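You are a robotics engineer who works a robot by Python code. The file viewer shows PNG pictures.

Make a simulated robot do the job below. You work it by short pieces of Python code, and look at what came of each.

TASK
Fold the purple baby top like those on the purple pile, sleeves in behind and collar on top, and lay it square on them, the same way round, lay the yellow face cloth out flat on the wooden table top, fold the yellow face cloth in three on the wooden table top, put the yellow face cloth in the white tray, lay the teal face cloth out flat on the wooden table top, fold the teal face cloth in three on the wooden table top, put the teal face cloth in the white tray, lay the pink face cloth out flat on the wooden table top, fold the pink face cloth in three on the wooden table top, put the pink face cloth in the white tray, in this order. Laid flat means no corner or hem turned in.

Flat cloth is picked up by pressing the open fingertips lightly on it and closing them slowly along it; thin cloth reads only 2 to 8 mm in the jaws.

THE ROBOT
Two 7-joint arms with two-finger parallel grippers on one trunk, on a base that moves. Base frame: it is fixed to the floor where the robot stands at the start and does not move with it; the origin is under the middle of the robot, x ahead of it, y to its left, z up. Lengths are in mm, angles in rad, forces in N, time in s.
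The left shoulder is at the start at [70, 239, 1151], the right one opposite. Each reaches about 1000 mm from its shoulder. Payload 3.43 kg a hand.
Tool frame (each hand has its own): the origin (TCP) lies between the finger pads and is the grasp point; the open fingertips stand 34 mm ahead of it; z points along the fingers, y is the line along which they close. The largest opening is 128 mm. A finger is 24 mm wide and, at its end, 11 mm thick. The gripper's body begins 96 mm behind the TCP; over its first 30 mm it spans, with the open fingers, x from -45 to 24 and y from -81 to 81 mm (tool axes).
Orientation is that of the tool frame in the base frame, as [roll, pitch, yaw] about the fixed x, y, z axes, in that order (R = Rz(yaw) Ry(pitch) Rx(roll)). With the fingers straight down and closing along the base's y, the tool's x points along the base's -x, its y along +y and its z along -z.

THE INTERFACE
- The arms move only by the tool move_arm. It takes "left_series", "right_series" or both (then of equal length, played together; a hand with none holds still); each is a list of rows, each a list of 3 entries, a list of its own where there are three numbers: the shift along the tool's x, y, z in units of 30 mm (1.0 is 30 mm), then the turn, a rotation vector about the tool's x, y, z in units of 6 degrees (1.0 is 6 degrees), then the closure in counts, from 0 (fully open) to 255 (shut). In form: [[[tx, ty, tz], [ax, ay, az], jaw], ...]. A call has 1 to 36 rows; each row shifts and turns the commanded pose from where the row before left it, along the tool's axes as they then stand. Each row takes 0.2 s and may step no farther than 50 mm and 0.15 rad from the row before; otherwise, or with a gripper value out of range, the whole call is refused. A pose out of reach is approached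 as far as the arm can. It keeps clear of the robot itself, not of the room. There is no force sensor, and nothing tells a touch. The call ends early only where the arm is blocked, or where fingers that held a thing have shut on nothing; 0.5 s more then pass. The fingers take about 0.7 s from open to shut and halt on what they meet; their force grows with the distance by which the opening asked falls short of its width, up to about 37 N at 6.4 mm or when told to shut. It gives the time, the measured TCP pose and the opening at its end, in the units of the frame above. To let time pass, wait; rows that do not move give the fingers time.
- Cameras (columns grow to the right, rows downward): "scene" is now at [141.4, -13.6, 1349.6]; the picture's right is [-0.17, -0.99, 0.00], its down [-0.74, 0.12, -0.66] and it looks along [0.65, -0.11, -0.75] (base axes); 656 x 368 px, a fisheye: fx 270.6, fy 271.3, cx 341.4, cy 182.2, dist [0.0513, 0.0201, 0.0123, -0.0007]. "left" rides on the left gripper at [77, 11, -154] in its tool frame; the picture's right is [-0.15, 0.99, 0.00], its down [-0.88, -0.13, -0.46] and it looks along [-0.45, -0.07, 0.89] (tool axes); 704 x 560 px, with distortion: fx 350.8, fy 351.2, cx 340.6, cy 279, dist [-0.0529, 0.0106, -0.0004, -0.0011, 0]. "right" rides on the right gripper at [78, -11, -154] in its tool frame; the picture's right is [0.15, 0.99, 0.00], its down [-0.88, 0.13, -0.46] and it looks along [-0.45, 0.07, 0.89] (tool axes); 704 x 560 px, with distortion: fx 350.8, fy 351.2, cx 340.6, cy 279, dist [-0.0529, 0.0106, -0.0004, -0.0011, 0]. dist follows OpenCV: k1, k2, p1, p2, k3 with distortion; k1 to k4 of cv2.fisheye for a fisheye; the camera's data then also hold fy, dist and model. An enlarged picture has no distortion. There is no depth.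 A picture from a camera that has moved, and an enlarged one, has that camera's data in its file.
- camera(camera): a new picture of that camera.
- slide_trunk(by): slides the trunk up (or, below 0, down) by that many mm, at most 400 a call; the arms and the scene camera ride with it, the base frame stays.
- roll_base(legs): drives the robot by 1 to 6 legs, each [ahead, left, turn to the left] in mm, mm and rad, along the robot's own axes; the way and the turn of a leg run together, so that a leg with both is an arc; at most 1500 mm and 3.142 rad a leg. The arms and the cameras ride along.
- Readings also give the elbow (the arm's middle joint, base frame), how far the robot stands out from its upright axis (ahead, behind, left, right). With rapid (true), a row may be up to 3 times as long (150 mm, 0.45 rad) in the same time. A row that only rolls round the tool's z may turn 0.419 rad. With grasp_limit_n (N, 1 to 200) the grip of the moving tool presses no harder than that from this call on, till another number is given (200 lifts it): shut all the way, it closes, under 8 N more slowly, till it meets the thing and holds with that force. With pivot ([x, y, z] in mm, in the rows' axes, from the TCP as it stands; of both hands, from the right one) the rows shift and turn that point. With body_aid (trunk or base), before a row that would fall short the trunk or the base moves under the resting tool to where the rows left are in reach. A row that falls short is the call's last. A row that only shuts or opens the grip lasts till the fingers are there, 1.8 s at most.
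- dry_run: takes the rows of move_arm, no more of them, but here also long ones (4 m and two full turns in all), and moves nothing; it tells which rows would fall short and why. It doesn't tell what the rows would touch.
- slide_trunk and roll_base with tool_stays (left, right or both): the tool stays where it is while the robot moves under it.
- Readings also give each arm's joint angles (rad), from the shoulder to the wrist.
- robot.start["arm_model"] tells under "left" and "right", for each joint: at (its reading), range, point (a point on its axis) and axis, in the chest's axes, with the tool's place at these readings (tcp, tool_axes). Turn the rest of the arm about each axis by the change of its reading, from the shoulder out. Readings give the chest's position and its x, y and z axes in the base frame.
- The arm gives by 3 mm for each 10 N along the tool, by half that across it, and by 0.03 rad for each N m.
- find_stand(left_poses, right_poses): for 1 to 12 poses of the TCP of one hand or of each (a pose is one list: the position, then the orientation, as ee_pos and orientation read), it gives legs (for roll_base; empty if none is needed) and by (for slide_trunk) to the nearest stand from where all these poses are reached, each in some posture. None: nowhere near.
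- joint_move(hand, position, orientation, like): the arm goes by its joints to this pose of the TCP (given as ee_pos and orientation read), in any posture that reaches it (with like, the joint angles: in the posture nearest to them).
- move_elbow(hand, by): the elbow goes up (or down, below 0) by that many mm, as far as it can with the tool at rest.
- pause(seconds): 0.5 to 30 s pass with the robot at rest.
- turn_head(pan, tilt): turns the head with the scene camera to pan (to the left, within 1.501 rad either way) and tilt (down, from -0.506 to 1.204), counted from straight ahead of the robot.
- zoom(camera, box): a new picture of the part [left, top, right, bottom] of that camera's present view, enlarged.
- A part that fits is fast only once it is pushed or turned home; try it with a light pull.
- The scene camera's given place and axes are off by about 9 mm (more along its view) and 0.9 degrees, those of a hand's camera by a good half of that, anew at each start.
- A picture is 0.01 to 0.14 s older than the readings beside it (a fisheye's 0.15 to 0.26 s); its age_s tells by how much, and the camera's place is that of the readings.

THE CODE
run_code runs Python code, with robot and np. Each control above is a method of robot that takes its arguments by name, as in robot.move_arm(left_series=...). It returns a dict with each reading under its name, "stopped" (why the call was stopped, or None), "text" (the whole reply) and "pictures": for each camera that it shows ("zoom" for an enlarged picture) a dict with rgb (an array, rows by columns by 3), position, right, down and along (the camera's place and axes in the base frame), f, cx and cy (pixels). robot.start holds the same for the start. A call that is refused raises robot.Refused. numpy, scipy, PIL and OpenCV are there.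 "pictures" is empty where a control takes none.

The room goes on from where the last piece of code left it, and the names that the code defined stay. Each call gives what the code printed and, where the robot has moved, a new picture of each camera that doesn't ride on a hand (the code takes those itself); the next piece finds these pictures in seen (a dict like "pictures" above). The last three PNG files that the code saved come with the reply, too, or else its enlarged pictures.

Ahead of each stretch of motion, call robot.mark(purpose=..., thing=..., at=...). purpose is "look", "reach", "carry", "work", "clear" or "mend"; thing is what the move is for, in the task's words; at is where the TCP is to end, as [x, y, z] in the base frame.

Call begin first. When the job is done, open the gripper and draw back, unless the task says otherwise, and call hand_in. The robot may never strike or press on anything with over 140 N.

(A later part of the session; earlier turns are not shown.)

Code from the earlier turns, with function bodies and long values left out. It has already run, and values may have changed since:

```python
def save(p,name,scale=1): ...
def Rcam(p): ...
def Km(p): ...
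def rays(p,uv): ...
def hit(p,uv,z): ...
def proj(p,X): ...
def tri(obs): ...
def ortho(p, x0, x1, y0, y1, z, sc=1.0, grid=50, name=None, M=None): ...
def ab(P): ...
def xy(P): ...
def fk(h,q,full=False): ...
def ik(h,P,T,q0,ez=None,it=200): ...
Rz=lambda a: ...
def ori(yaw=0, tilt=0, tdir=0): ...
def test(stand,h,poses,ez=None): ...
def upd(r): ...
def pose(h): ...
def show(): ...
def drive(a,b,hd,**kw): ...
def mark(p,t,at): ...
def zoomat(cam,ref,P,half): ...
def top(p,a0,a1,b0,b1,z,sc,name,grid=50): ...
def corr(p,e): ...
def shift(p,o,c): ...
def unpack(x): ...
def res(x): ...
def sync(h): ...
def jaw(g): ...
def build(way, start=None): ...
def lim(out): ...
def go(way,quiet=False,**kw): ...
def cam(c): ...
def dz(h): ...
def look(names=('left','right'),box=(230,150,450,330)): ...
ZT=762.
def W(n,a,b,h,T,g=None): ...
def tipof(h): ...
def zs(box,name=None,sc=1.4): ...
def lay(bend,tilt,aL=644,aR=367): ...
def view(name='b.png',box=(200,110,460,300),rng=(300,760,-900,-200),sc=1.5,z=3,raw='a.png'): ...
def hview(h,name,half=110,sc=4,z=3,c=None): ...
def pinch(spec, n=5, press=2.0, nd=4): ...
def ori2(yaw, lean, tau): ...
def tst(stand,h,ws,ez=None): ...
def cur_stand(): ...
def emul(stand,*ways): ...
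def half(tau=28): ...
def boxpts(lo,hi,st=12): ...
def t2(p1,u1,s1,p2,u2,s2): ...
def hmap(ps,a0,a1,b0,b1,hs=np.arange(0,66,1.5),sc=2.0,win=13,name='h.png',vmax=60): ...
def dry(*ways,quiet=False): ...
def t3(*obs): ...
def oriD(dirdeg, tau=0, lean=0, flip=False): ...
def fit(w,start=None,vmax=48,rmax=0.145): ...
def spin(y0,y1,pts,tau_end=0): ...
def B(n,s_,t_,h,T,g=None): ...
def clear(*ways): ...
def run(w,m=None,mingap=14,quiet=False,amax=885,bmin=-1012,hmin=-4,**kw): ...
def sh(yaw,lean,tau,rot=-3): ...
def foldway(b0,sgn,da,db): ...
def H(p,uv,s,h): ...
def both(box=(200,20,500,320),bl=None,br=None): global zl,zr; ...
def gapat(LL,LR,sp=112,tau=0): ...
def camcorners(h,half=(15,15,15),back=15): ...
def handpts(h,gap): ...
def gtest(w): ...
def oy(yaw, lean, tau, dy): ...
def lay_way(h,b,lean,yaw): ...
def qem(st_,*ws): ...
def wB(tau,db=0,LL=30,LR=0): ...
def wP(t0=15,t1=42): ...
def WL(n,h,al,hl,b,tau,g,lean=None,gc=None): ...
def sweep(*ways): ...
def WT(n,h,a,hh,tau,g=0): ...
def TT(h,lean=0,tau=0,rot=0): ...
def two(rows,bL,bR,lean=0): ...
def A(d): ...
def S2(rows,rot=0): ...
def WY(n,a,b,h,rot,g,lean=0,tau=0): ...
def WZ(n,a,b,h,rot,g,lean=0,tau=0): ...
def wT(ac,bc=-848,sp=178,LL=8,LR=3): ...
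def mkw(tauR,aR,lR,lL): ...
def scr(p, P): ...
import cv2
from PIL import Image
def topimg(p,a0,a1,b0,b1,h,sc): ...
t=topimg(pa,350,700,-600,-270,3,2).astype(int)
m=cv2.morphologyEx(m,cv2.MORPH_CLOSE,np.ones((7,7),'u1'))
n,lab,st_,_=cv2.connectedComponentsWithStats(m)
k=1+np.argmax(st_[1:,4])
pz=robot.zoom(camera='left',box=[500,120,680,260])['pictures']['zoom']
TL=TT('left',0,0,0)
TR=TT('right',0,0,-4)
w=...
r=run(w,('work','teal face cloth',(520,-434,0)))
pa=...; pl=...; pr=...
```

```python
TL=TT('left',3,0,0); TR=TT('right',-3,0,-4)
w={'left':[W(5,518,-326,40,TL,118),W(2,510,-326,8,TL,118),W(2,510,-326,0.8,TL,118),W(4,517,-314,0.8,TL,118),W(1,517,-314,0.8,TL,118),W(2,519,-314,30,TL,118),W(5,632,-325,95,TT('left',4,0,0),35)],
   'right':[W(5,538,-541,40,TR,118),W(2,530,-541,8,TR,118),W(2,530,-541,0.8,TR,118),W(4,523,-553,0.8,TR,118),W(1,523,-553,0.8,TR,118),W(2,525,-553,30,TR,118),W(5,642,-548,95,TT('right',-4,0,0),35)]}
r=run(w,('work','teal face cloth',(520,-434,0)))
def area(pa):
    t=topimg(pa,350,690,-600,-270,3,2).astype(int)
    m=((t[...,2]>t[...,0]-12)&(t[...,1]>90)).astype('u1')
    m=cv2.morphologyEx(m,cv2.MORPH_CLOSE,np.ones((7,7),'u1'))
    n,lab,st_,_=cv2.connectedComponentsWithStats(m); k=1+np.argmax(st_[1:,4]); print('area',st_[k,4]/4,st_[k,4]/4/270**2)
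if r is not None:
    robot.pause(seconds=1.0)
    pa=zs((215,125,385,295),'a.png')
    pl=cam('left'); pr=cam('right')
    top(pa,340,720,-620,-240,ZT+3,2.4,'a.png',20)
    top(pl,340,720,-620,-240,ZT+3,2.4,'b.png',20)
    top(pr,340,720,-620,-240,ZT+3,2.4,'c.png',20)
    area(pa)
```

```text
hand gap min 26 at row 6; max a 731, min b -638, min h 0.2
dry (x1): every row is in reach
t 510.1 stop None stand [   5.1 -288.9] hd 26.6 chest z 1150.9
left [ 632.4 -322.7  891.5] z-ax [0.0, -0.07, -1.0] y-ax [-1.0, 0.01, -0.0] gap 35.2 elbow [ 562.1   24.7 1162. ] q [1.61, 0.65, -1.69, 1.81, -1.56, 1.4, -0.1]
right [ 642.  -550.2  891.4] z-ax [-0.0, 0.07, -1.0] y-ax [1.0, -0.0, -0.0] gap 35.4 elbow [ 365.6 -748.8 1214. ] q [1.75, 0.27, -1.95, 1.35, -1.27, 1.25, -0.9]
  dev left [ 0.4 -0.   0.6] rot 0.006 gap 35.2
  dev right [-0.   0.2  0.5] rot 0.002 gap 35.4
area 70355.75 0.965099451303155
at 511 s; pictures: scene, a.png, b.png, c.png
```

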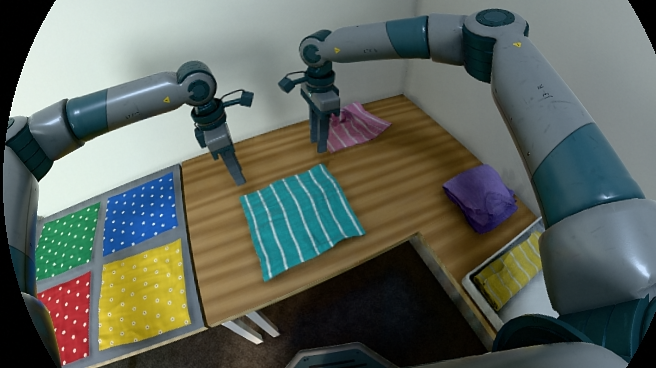

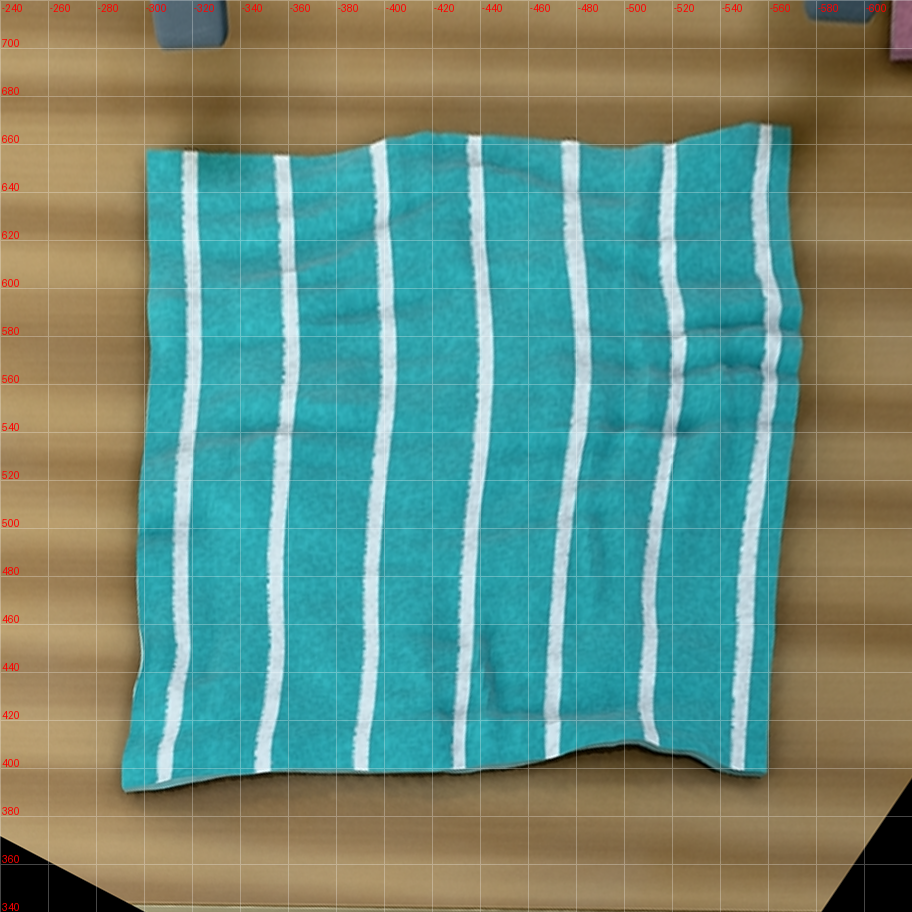

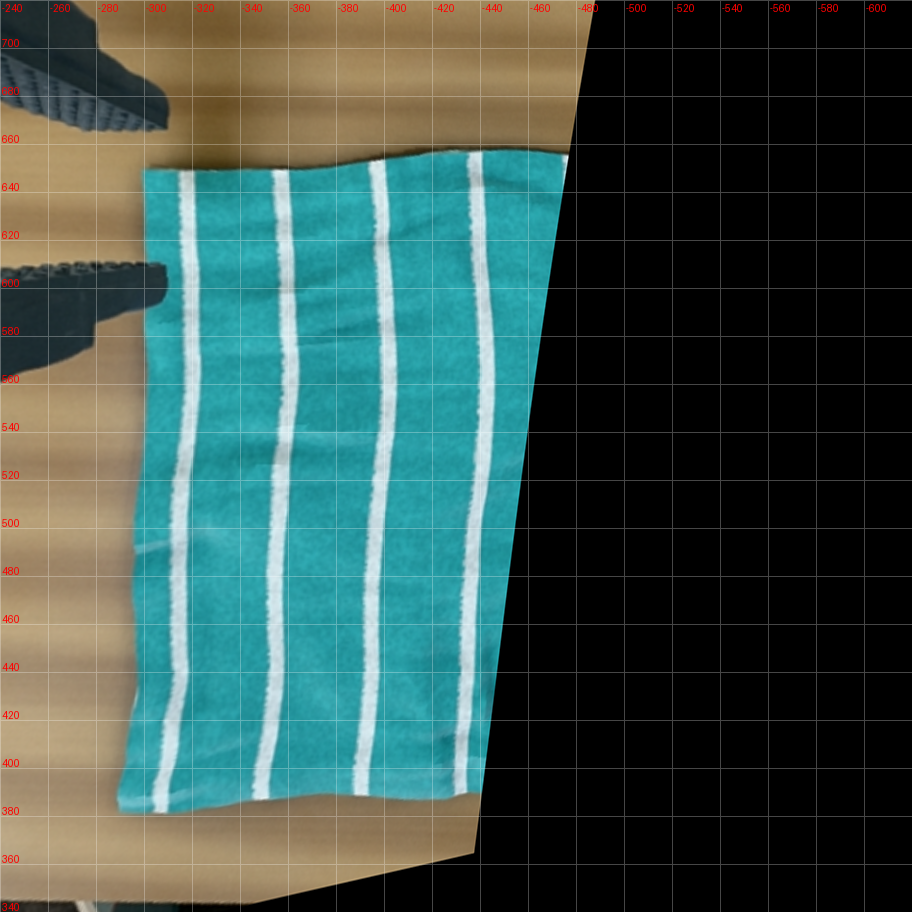

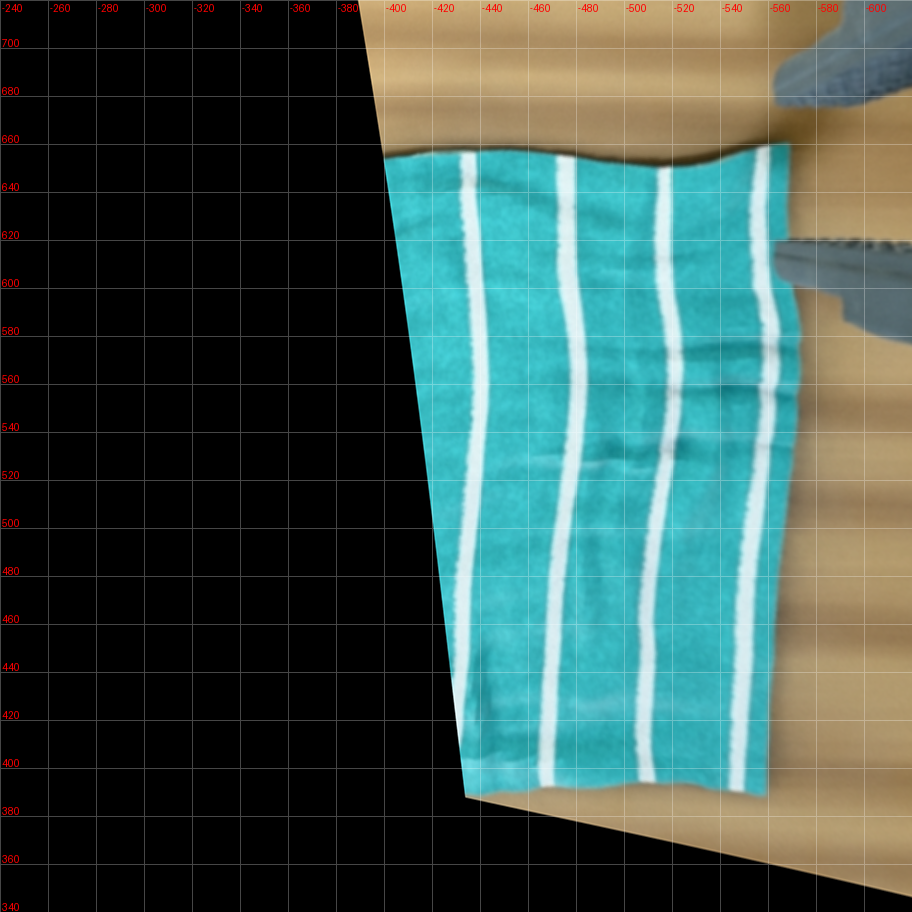

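```python
TL=TT('left',4,0,0); TR=TT('right',-4,0,4)
w1={'left':[W(3,628,-331,32,TL,35),W(2,628,-332,8,TL,35),W(2,628,-332,0.0,TL,35),W(1,628,-332,0.0,TL,35),W(6,612,-332,0.0,TL,0)],
    'right':[W(3,633,-540,32,TR,35),W(2,632.5,-539,8,TR,35),W(2,632.5,-539,0.0,TR,35),W(1,632.5,-539,0.0,TR,35),W(6,616.5,-540,0.0,TR,0)]}
r=run(w1,('reach','teal face cloth',(614,-436,0)))
if r is not None:
    pz=robot.zoom(camera='left',box=[240,120,440,280])['pictures']['zoom']; save(pz,'b.png')
    pz=robot.zoom(camera='right',box=[240,120,440,280])['pictures']['zoom']; save(pz,'c.png')
    pa=zs((225,150,355,250),'a.png')
```

```text
hand gap min 24 at row 5; max a 723, min b -625, min h -0.8
dry (x1): every row is in reach
t 514.3 stop None stand [   5.2 -288.9] hd 26.6 chest z 1151.2
left [ 613.3 -330.1  797.8] z-ax [0.0, -0.07, -1.0] y-ax [-1.0, 0.01, -0.0] gap 5.9 elbow [ 562.9   14.1 1111. ] q [1.48, 0.62, -1.75, 1.81, -1.71, 1.29, -0.04]
right [ 618.2 -542.2  798.1] z-ax [-0.0, 0.07, -1.0] y-ax [1.0, 0.07, 0.0] gap 5.9 elbow [ 368.4 -751.7 1165. ] q [1.64, 0.27, -2.01, 1.4, -1.38, 1.12, -0.89]
  dev left [ 1.3 -0.4  1.9] rot 0.007 gap 5.9
  dev right [1.5 0.2 2.2] rot 0.004 gap 5.9
at 514 s; pictures: scene, b.png, c.png, a.png
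```

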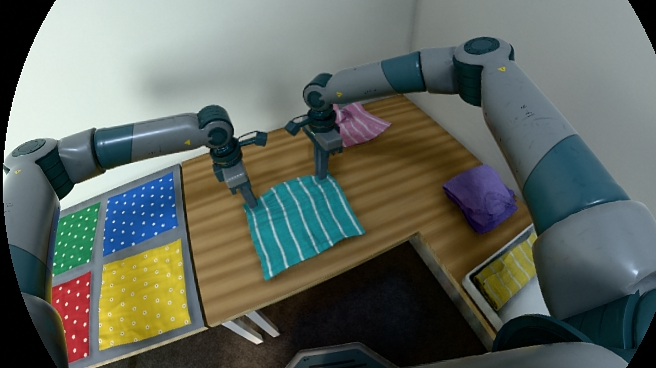

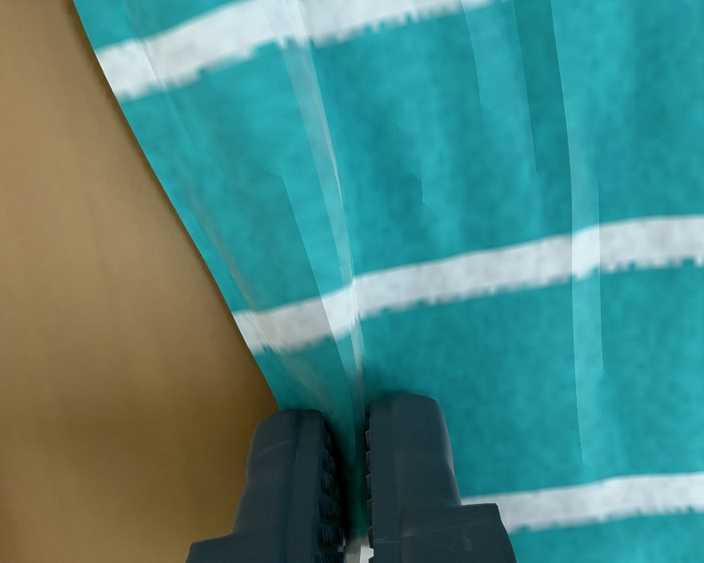

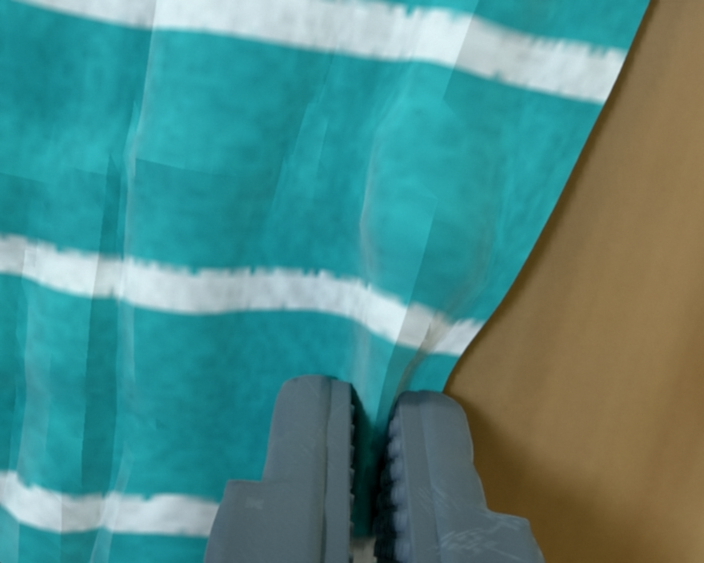

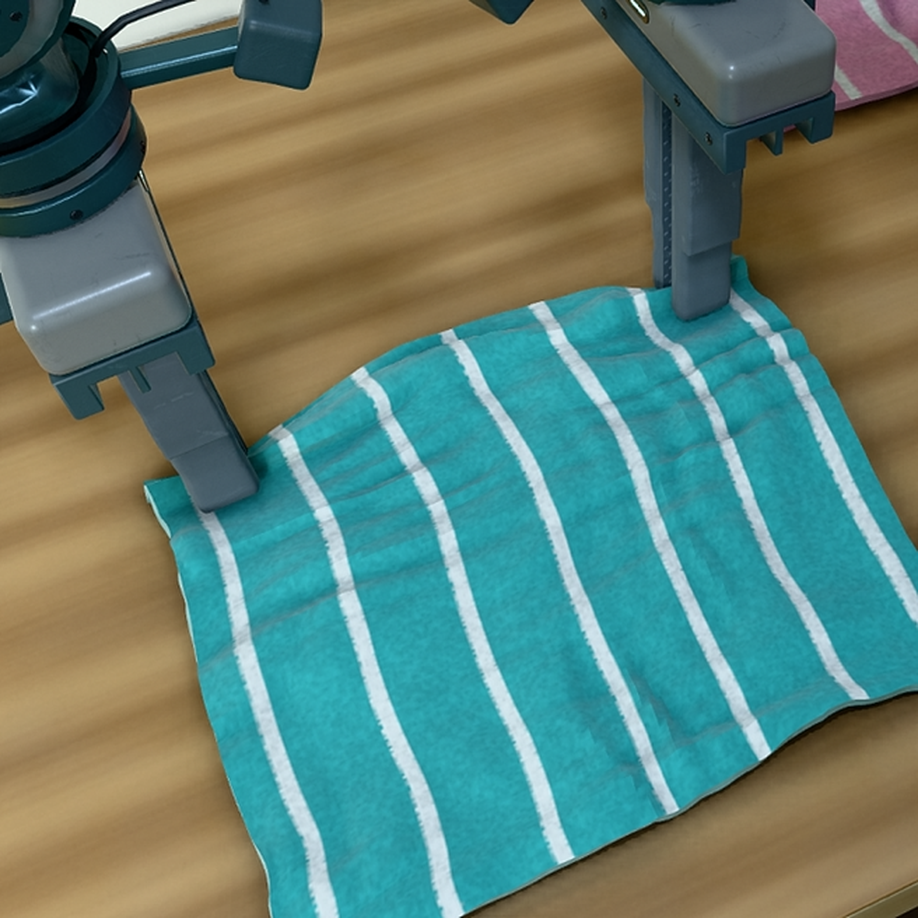

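```python
print(H(pa,(447,331),1.4,4),H(pa,(680,812),1.4,4))
TL=TT('left',4,0,0); TR=TT('right',-4,0,0)
seq=[(2,596,26,0),(2,570,46,1),(2,545,40,3),(2,530,26,4)]
w={'left':[W(n,a,-332+db,h,TL,0) for n,a,h,db in seq],
   'right':[W(n,a+5,-540+db,h,TR,0) for n,a,h,db in seq]}
r=run(w,('work','teal face cloth',(532,-432,26)))
if r is not None:
    pl=cam('left'); pr=cam('right'); save(pl,'b.png'); save(pr,'c.png')
    pa=zs((230,160,370,290),'a.png')
```

```text
[ 649. -438.] [ 400. -434.]
hand gap min 25 at row 1; max a 701, min b -617, min h -0.8
dry (x1): every row is in reach
t 516.6 stop None stand [   5.2 -288.9] hd 26.6 chest z 1151.3
left [ 530.2 -325.3  821.4] z-ax [0.0, -0.07, -1.0] y-ax [-1.0, 0.01, -0.0] gap 3.7 elbow [ 561.4   24.  1118. ] q [1.49, 0.64, -1.74, 2.08, -1.75, 1.34, 0.2]
right [ 535.3 -539.   822.3] z-ax [0.0, 0.07, -1.0] y-ax [1.0, 0.0, 0.0] gap 5.5 elbow [ 338.  -793.4 1203. ] q [1.73, 0.39, -2.06, 1.76, -1.46, 1.07, -0.59]
  dev left [ 0.2  0.4 -0.5] rot 0.006 gap 3.7
  dev right [ 0.3 -0.6  0.4] rot 0.004 gap 5.5
at 517 s; pictures: scene, b.png, c.png, a.png
```

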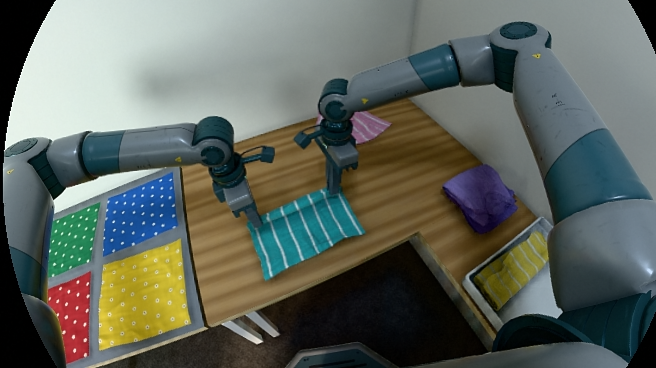

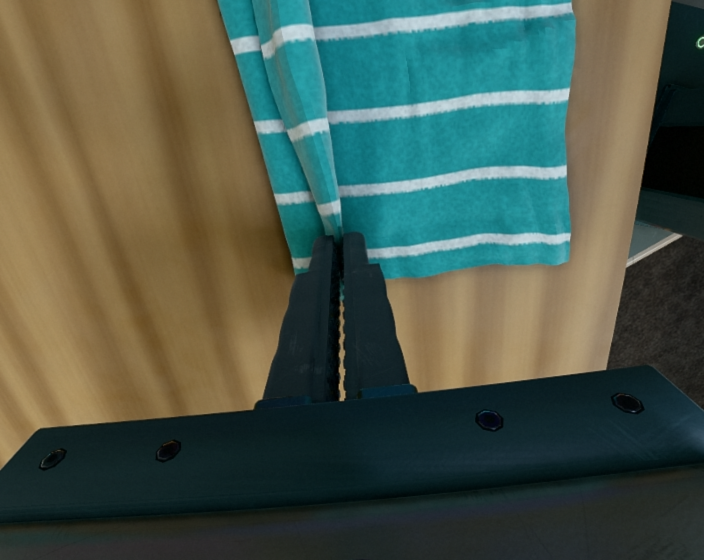

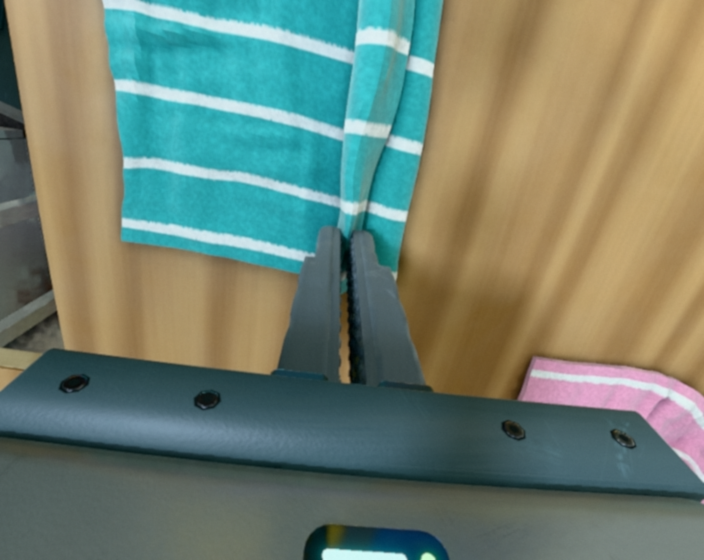

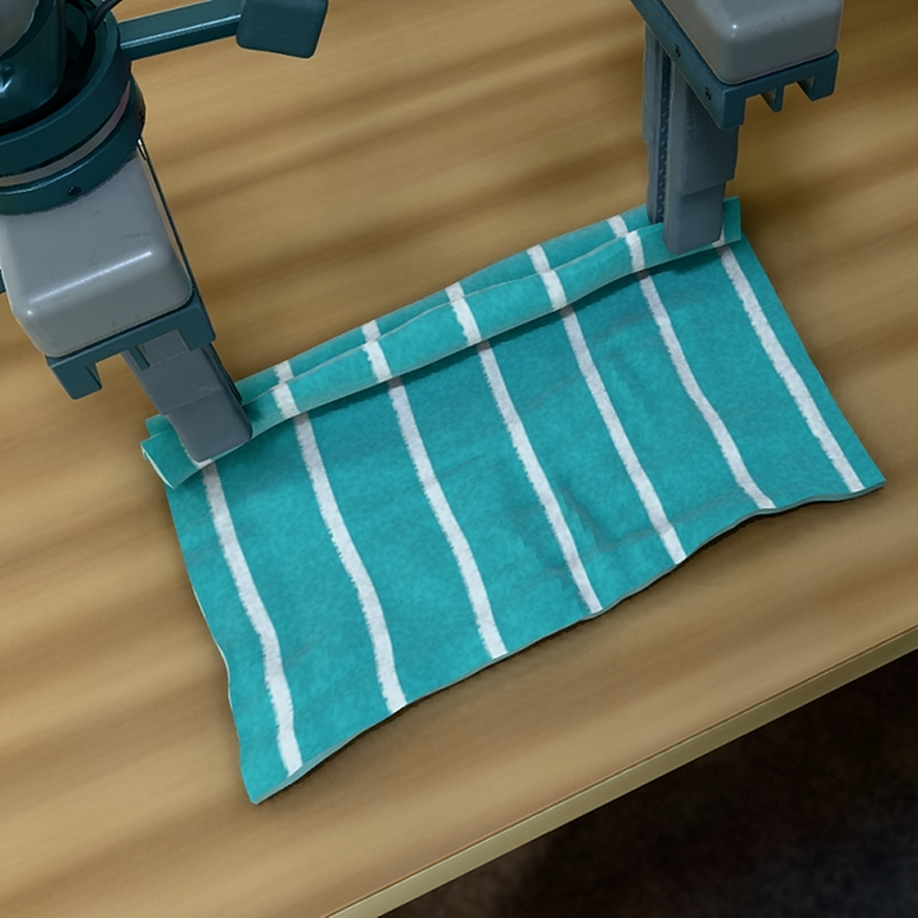

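```python
for uv in [(256,127),(277,200),(294,262),(232,47)]: print('L apex',H(pl,uv,1,8))
for uv in [(433,68),(421,148),(407,215),(397,272)]: print('R apex',H(pr,uv,1,8))
print('hem s4',t3((pl,(262,52),1),(pr,(410,45),1)))
print('front s4',t3((pl,(313,32),1),(pr,(356,37),1)))
print('apex s4',t3((pl,(232,47),1),(pr,(433,68),1)))
print('near s4',t3((pl,(571,9),1),(pr,(105,2),1)))
print(H(pl,(570,238),1,3),H(pl,(570,95),1,3),H(pr,(122,225),1,3),H(pr,(116,87),1,3))
pz=robot.zoom(camera='left',box=[220,0,420,290])['pictures']['zoom']; save(pz,'b.png')
p1=zs((245,205,285,240),'a.png')
```

```text
L apex [ 567. -400.]
L apex [ 564. -359.]
L apex [ 561. -319.]
L apex [ 570. -439.]
R apex [ 570. -437.]
R apex [ 573. -478.]
R apex [ 573. -518.]
R apex [ 574. -556.]
hem s4 (array([ 553.2, -431.7,   20.9]), [0.3, 0.3])
front s4 (array([ 526.6, -434.1,   29.2]), [0.1, 0.1])
apex s4 (array([ 568.9, -438.3,   12.3]), [0.0, 0.0])
near s4 (array([ 397.9, -431.3,    8.3]), [0.3, 0.3])
[ 385. -307.] [ 392. -392.] [ 394. -551.] [ 398. -470.]
at 517 s; pictures: b.png, a.png
```

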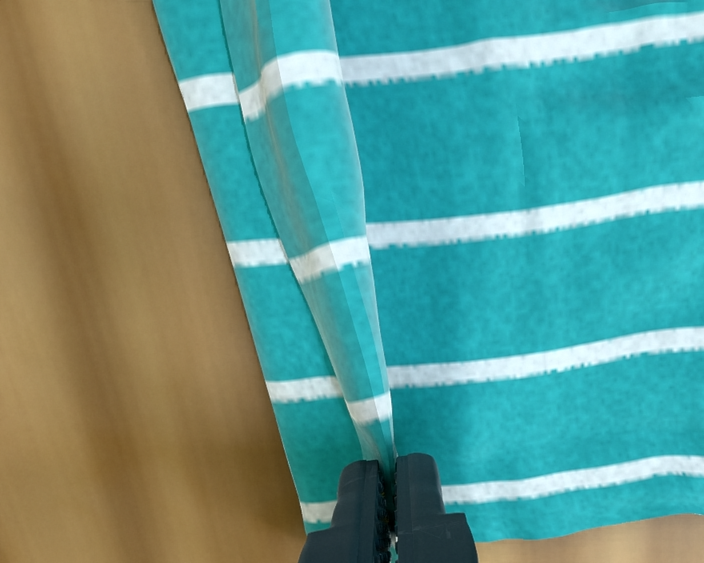

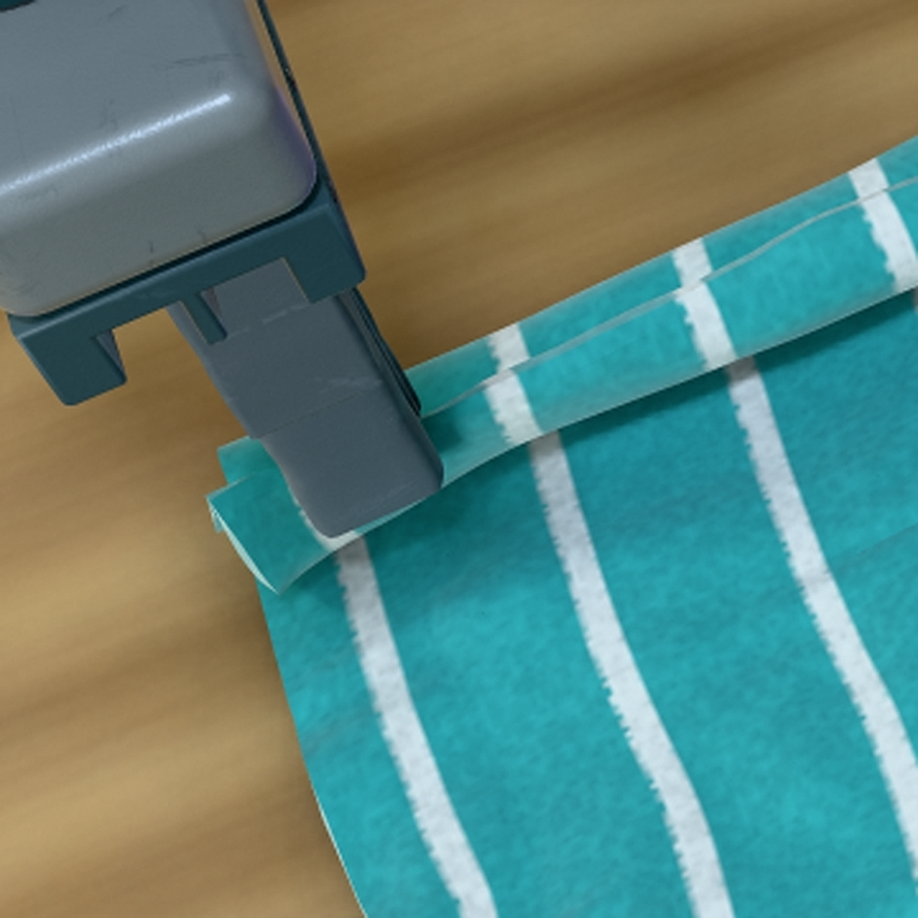

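```python
TL=TT('left',4,0,0); TR=TT('right',-4,0,0); TL2=TT('left',7,0,0); TR2=TT('right',-7,0,0)
w={'left':[W(2,522,-328,14,TL,0),W(4,508,-330,13.5,TL,56),W(6,450,-339,12.5,TL2,56),W(2,442,-337,35,TL2,56),W(4,415,-322,100,TT('left',5,0,0),35)],
   'right':[W(2,527,-536,14,TR,0),W(4,513,-534,13.5,TR,56),W(6,455,-523,12.5,TR2,56),W(2,447,-525,35,TR2,56),W(4,420,-535,100,TT('right',-5,0,0),35)]}
r=run(w,('work','teal face cloth',(452,-431,12)))
if r is not None:
    pl=cam('left'); pr=cam('right'); save(pl,'b.png'); save(pr,'c.png')
    pa=zs((230,160,370,290),'a.png')
```

```text
hand gap min 20 at row 7; max a 616, min b -619, min h 11.0
dry (x1): every row is in reach
t 520.9 stop None stand [   5.2 -288.9] hd 26.6 chest z 1151.5
left [ 415.4 -318.4  895.1] z-ax [-0.0, -0.09, -1.0] y-ax [-1.0, 0.0, 0.0] gap 34.8 elbow [ 567.8    3.5 1157. ] q [1.59, 0.6, -1.67, 2.43, -1.68, 1.42, 0.58]
right [ 420.2 -538.8  896.3] z-ax [-0.0, 0.09, -1.0] y-ax [1.0, 0.0, -0.0] gap 35.2 elbow [ 281.4 -838.6 1265. ] q [1.91, 0.54, -2.05, 2.18, -1.46, 1.08, -0.36]
  dev left [ 0.4  0.6 -0.8] rot 0.006 gap 34.8
  dev right [ 0.2 -0.9  0.4] rot 0.003 gap 35.2
at 521 s; pictures: scene, b.png, c.png, a.png
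```

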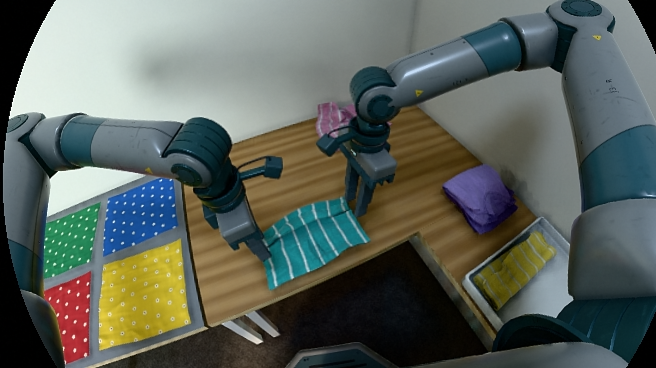

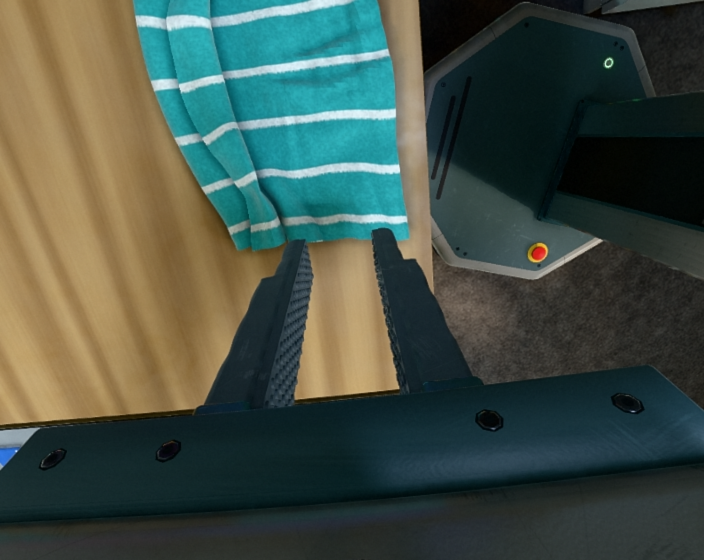

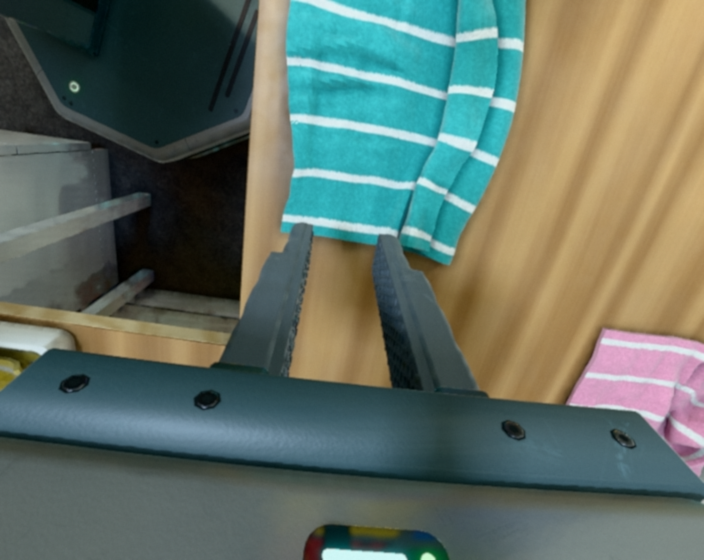

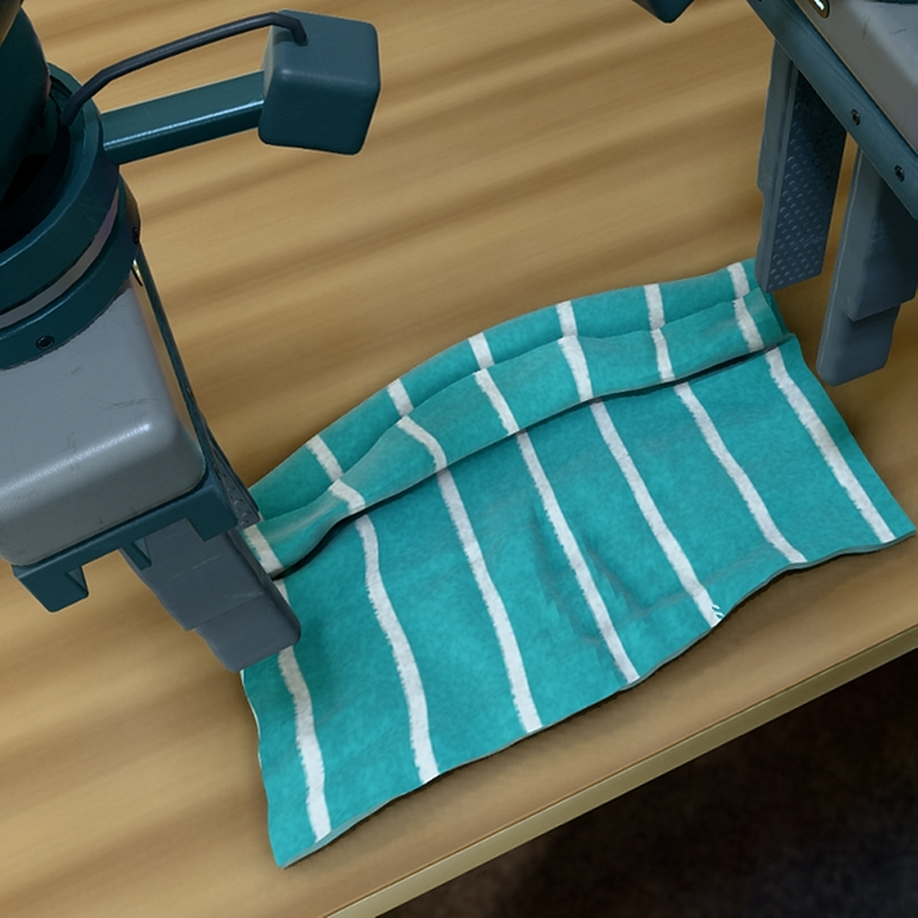

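```python
for k,(l,r_) in dict(apex4=((135,20),(524,44)),hem4=((167,22),(497,32)),front4=((211,22),(456,37))).items():
    print(k,t3((pl,l,1),(pr,r_,1)))
print('near4',H(pl,(378,2),1,4))
top(pl,330,610,-590,-270,ZT+10,2.8,'b.png',20)
top(pr,330,610,-590,-270,ZT+10,2.8,'c.png',20)
p1=zs((255,185,365,260),'a.png')
```

```text
apex4 (array([ 475.5, -433.5,  141. ]), [0.3, 0.3])
hem4 (array([ 464.2, -431.1,  140. ]), [0.3, 0.3])
front4 (array([ 451.6, -432.1,  128. ]), [0.6, 0.6])
near4 [ 369. -465.]
at 521 s; pictures: b.png, c.png, a.png
```

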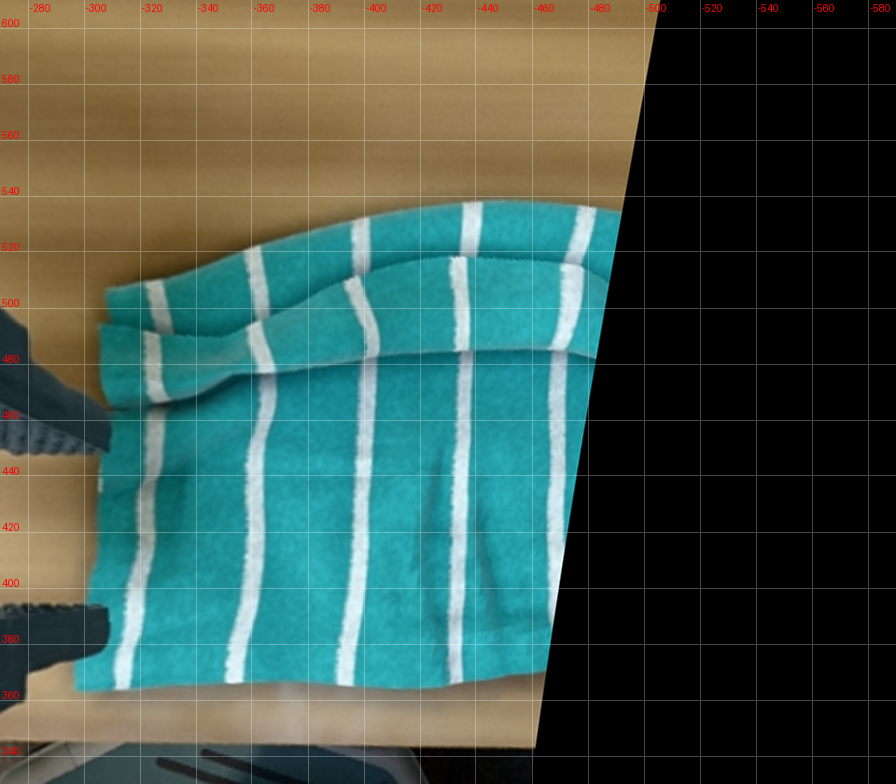

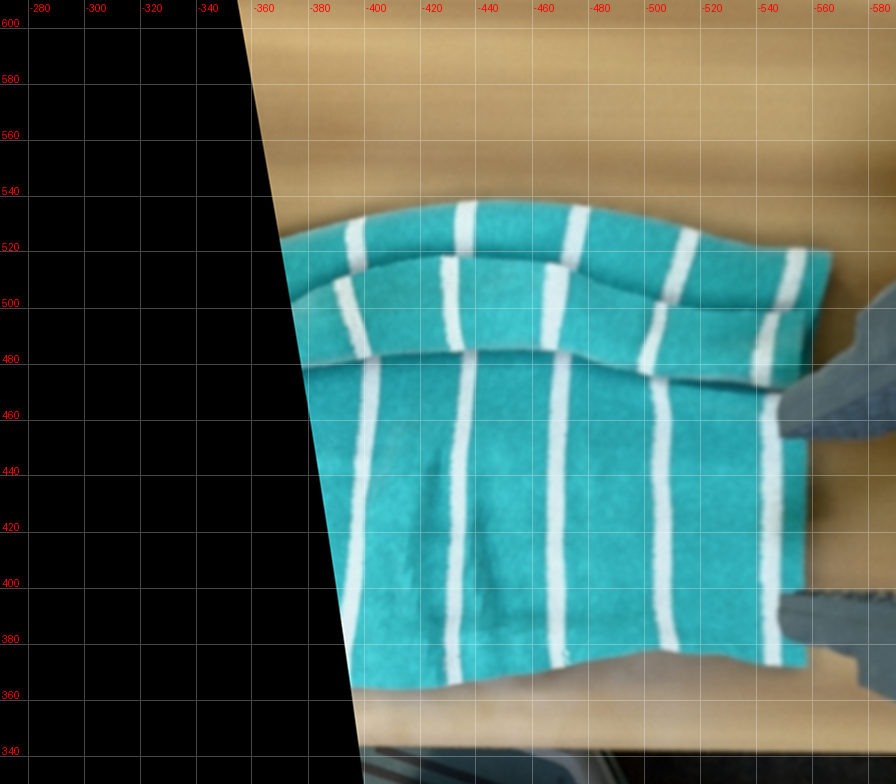

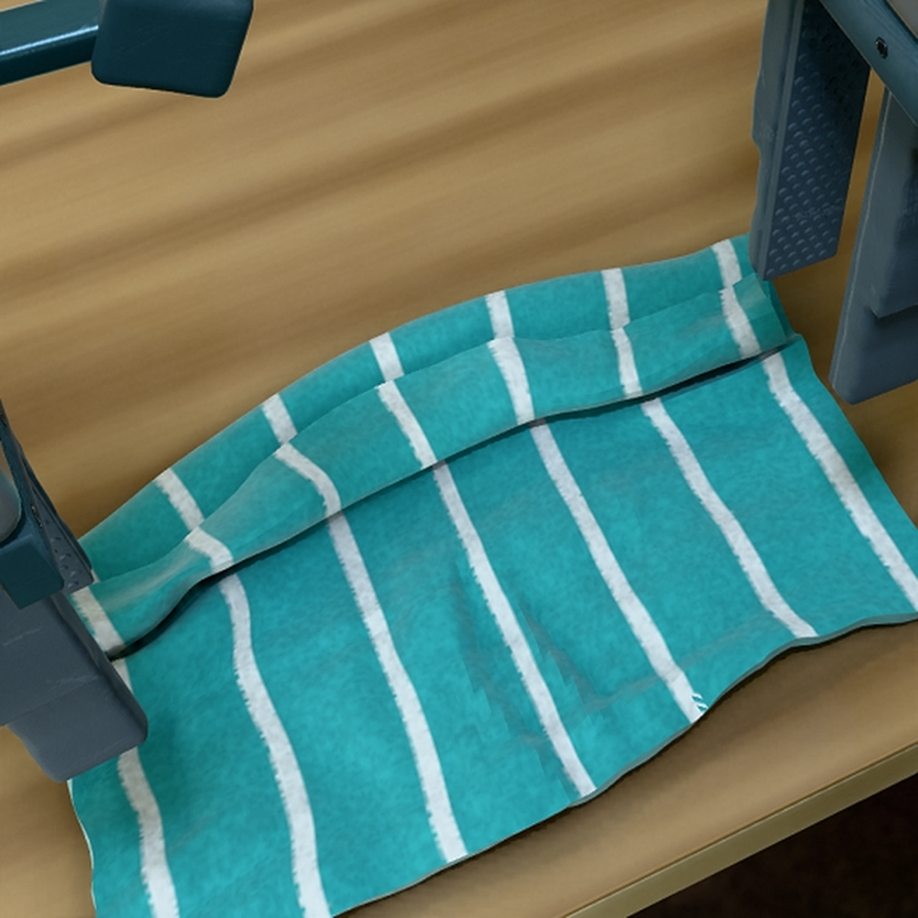

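```python
zl=robot.zoom(camera='left',box=[150,100,340,270])['pictures']['zoom']; save(zl,'b.png')
zr=robot.zoom(camera='right',box=[350,100,540,280])['pictures']['zoom']; save(zr,'c.png')
```

```text
at 521 s; pictures: b.png, c.png
```

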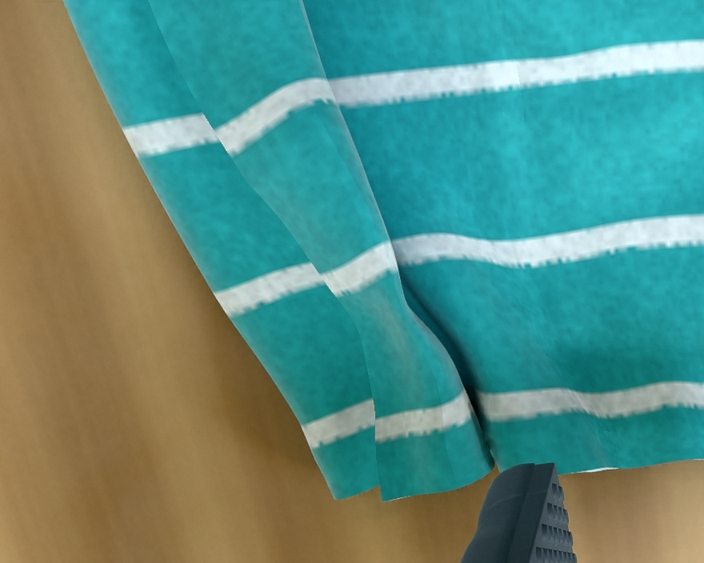

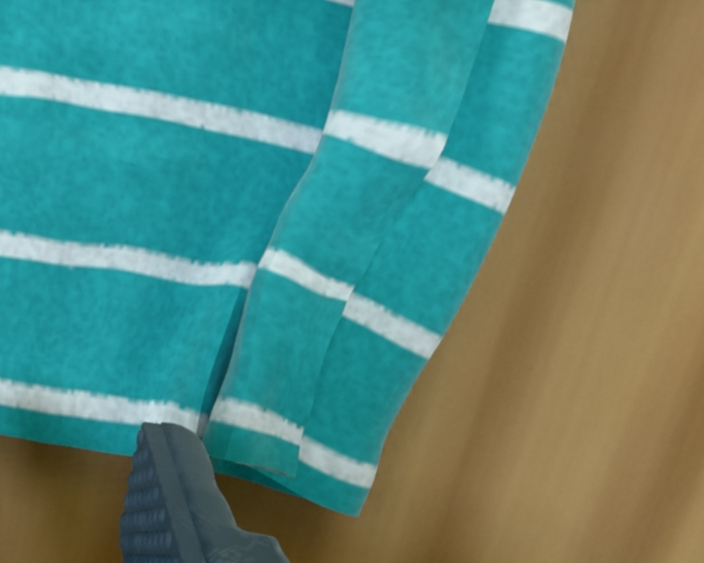

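```python
for k,(l,r_) in dict(apex4=((152,86),(515,106)),hem4=((179,87),(492,102)),front4=((222,80),(448,90)),apex5=((135,20),(498,162)),hem5=((167,22),(474,152)),front5=((211,22),(439,138))).items():
    print(k,t3((pl,l,1),(pr,r_,1)))
for uv in [(375,400),(368,345),(335,290),(320,270)]: print('L hem',H(zl,uv,1,16))
for uv in [(303,425),(260,360),(217,295)]: print('L apex',H(zl,uv,1,8))
for uv in [(300,432),(322,355),(352,290),(390,225)]: print('R hem',H(zr,uv,1,16))
for uv in [(378,462),(402,405),(441,340),(475,280)]: print('R apex',H(zr,uv,1,8))
TL=TT('left',8,-6,12); TR=TT('right',-8,-6,-10)
w1={'left':[W(4,506,-343,45,TL,34),W(2,508,-342,14,TL,34),W(2,508,-342,4.8,TL,34),W(1,508,-342,4.8,TL,34),W(6,494.5,-345,4.6,TL,0)],
    'right':[W(4,516,-523,45,TR,34),W(2,518,-523,14,TR,34),W(2,518,-523,4.8,TR,34),W(1,518,-523,4.8,TR,34),W(6,504.5,-521,4.6,TR,0)]}
TL0=TT('left',8,0,0); TR0=TT('right',-8,0,0)
w2={'left':[W(3,492,-344,45,TL0,0),W(3,474,-343,84,TL0,0)],'right':[W(3,498,-521,45,TR0,0),W(3,478,-521,84,TR0,0)]}
w3={'left':[W(2,458,-343,68,TL0,0),W(2,428,-343,60,TL0,0),W(2,403,-343,42,TL0,0),W(2,390,-343,18,TL0,0),W(3,375,-343,18,TL0,40)],'right':[W(2,462,-521,68,TR0,0),W(2,432,-521,60,TR0,0),W(2,407,-521,42,TR0,0),W(2,394,-521,18,TR0,0),W(3,379,-521,18,TR0,40)]}
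print(clear(w1,w2,w3)); print(dry(w1,w2,w3))
```

```text
apex4 (array([ 534.9, -437.1,   16.7]), [0.1, 0.1])
hem4 (array([ 521.2, -435.6,    4.3]), [0.6, 0.6])
front4 (array([ 485.5, -433.7,    9.7]), [0.5, 0.5])
apex5 (array([ 533. , -477.4,   18.2]), [0.3, 0.3])
hem5 (array([ 513. , -473.3,   15.9]), [0.6, 0.6])
front5 (array([ 483.2, -467.7,   17.1]), [0.9, 0.9])
L hem [ 488. -333.]
L hem [ 486. -347.]
L hem [ 491. -361.]
L hem [ 493. -366.]
L apex [ 510. -328.]
L apex [ 517. -346.]
L apex [ 523. -363.]
R hem [ 497. -539.]
R hem [ 497. -518.]
R hem [ 501. -501.]
R hem [ 506. -484.]
R apex [ 523. -546.]
R apex [ 525. -530.]
R apex [ 531. -511.]
R apex [ 535. -494.]
hand gap min 25 at row 19; max a 617, min b -626, min h 0.2
(np.float64(24.7505365371095), np.float64(617.2635135727016), np.float64(-626.2224719946705), np.float64(0.20530611047479397))
dry (x1): every row is in reach
True
at 521 s; pictures: scene
```

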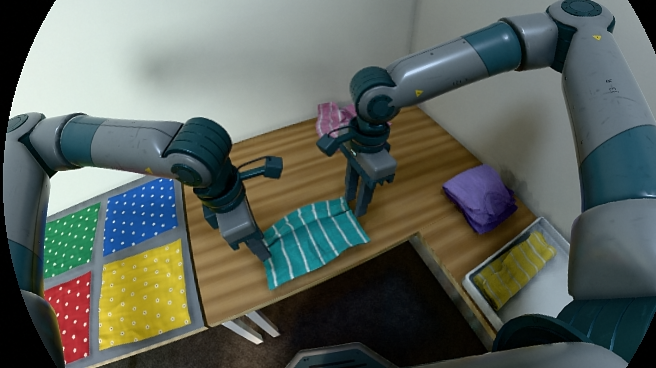

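```python
r=run(w1,('reach','teal face cloth',(500,-433,5)))
if r is not None:
    pz=robot.zoom(camera='left',box=[240,120,440,280])['pictures']['zoom']; save(pz,'b.png')
    pz=robot.zoom(camera='right',box=[240,120,440,280])['pictures']['zoom']; save(pz,'c.png')
    pa=zs((245,175,375,295),'a.png')
```

```text
hand gap min 32 at row 15; max a 617, min b -626, min h 0.2
dry (x1): every row is in reach
t 524.8 stop None stand [   5.2 -288.9] hd 26.6 chest z 1152.0
left [ 498.8 -339.4  801.9] z-ax [-0.07, -0.16, -0.99] y-ax [-0.97, -0.21, 0.1] gap 5.5 elbow [ 555.8   29.7 1090. ] q [1.41, 0.66, -1.71, 2.11, -1.78, 1.26, 0.44]
right [ 507.9 -527.   802. ] z-ax [-0.08, 0.16, -0.98] y-ax [0.98, -0.17, -0.1] gap 4.4 elbow [ 333.8 -801.9 1185. ] q [1.69, 0.41, -2.07, 1.77, -1.38, 1.02, -0.46]
  dev left [1.8 0.2 1.8] rot 0.006 gap 5.5
  dev right [ 0.8 -0.7  1.9] rot 0.002 gap 4.4
at 525 s; pictures: scene, b.png, c.png, a.png
```

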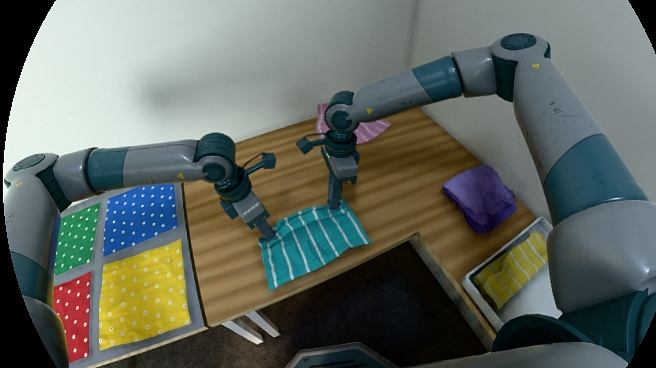

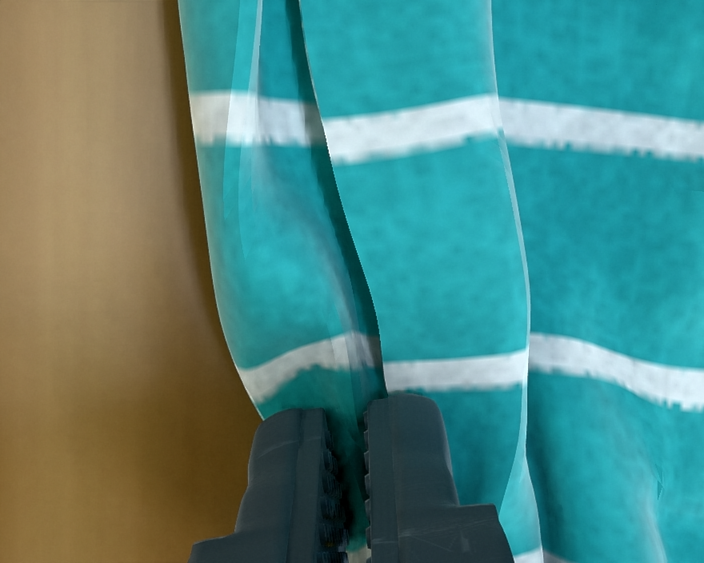

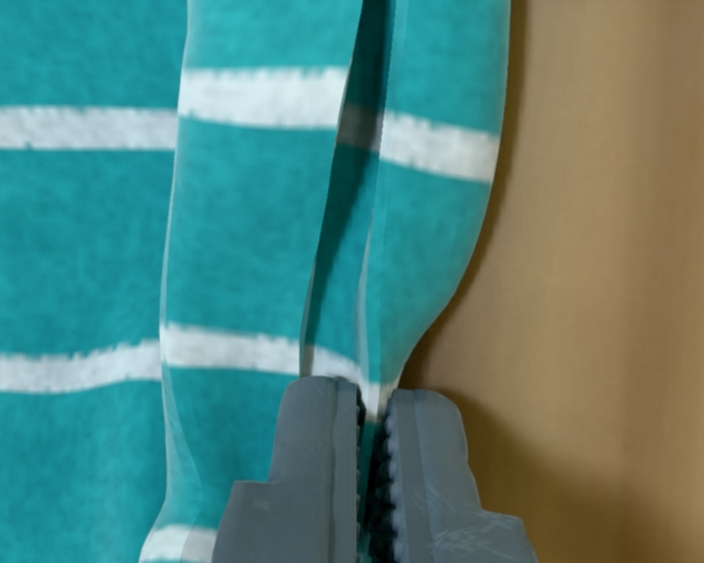

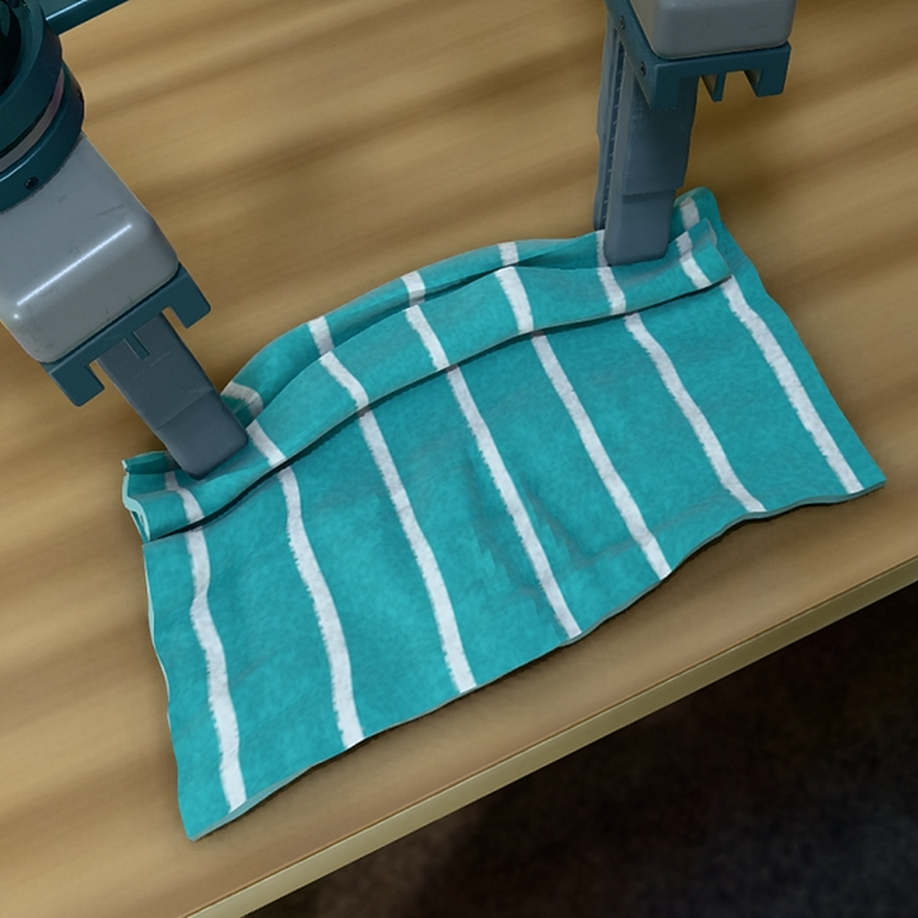

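```python
r=run(w2,('work','teal face cloth',(476,-432,84)))
if r is not None:
    pl=cam('left'); pr=cam('right'); save(pl,'b.png'); save(pr,'c.png')
    pa=zs((245,165,375,295),'a.png')
```

```text
hand gap min 25 at row 3; max a 604, min b -624, min h 1.8
dry (x1): every row is in reach
t 526.6 stop None stand [   5.2 -288.9] hd 26.6 chest z 1150.3
left [ 474.8 -337.7  878.8] z-ax [-0.0, -0.14, -0.99] y-ax [-1.0, -0.0, 0.0] gap 4.8 elbow [ 562.9   21.2 1144. ] q [1.56, 0.64, -1.68, 2.26, -1.7, 1.36, 0.39]
right [ 478.5 -525.9  880. ] z-ax [-0.01, 0.14, -0.99] y-ax [1.0, 0.0, -0.01] gap 4.4 elbow [ 306.9 -820.2 1244. ] q [1.85, 0.48, -2.04, 1.98, -1.4, 1.05, -0.5]
  dev left [ 0.8  0.6 -0.9] rot 0.006 gap 4.8
  dev right [ 0.5 -0.1  0.3] rot 0.008 gap 4.4
at 527 s; pictures: scene, b.png, c.png, a.png
```

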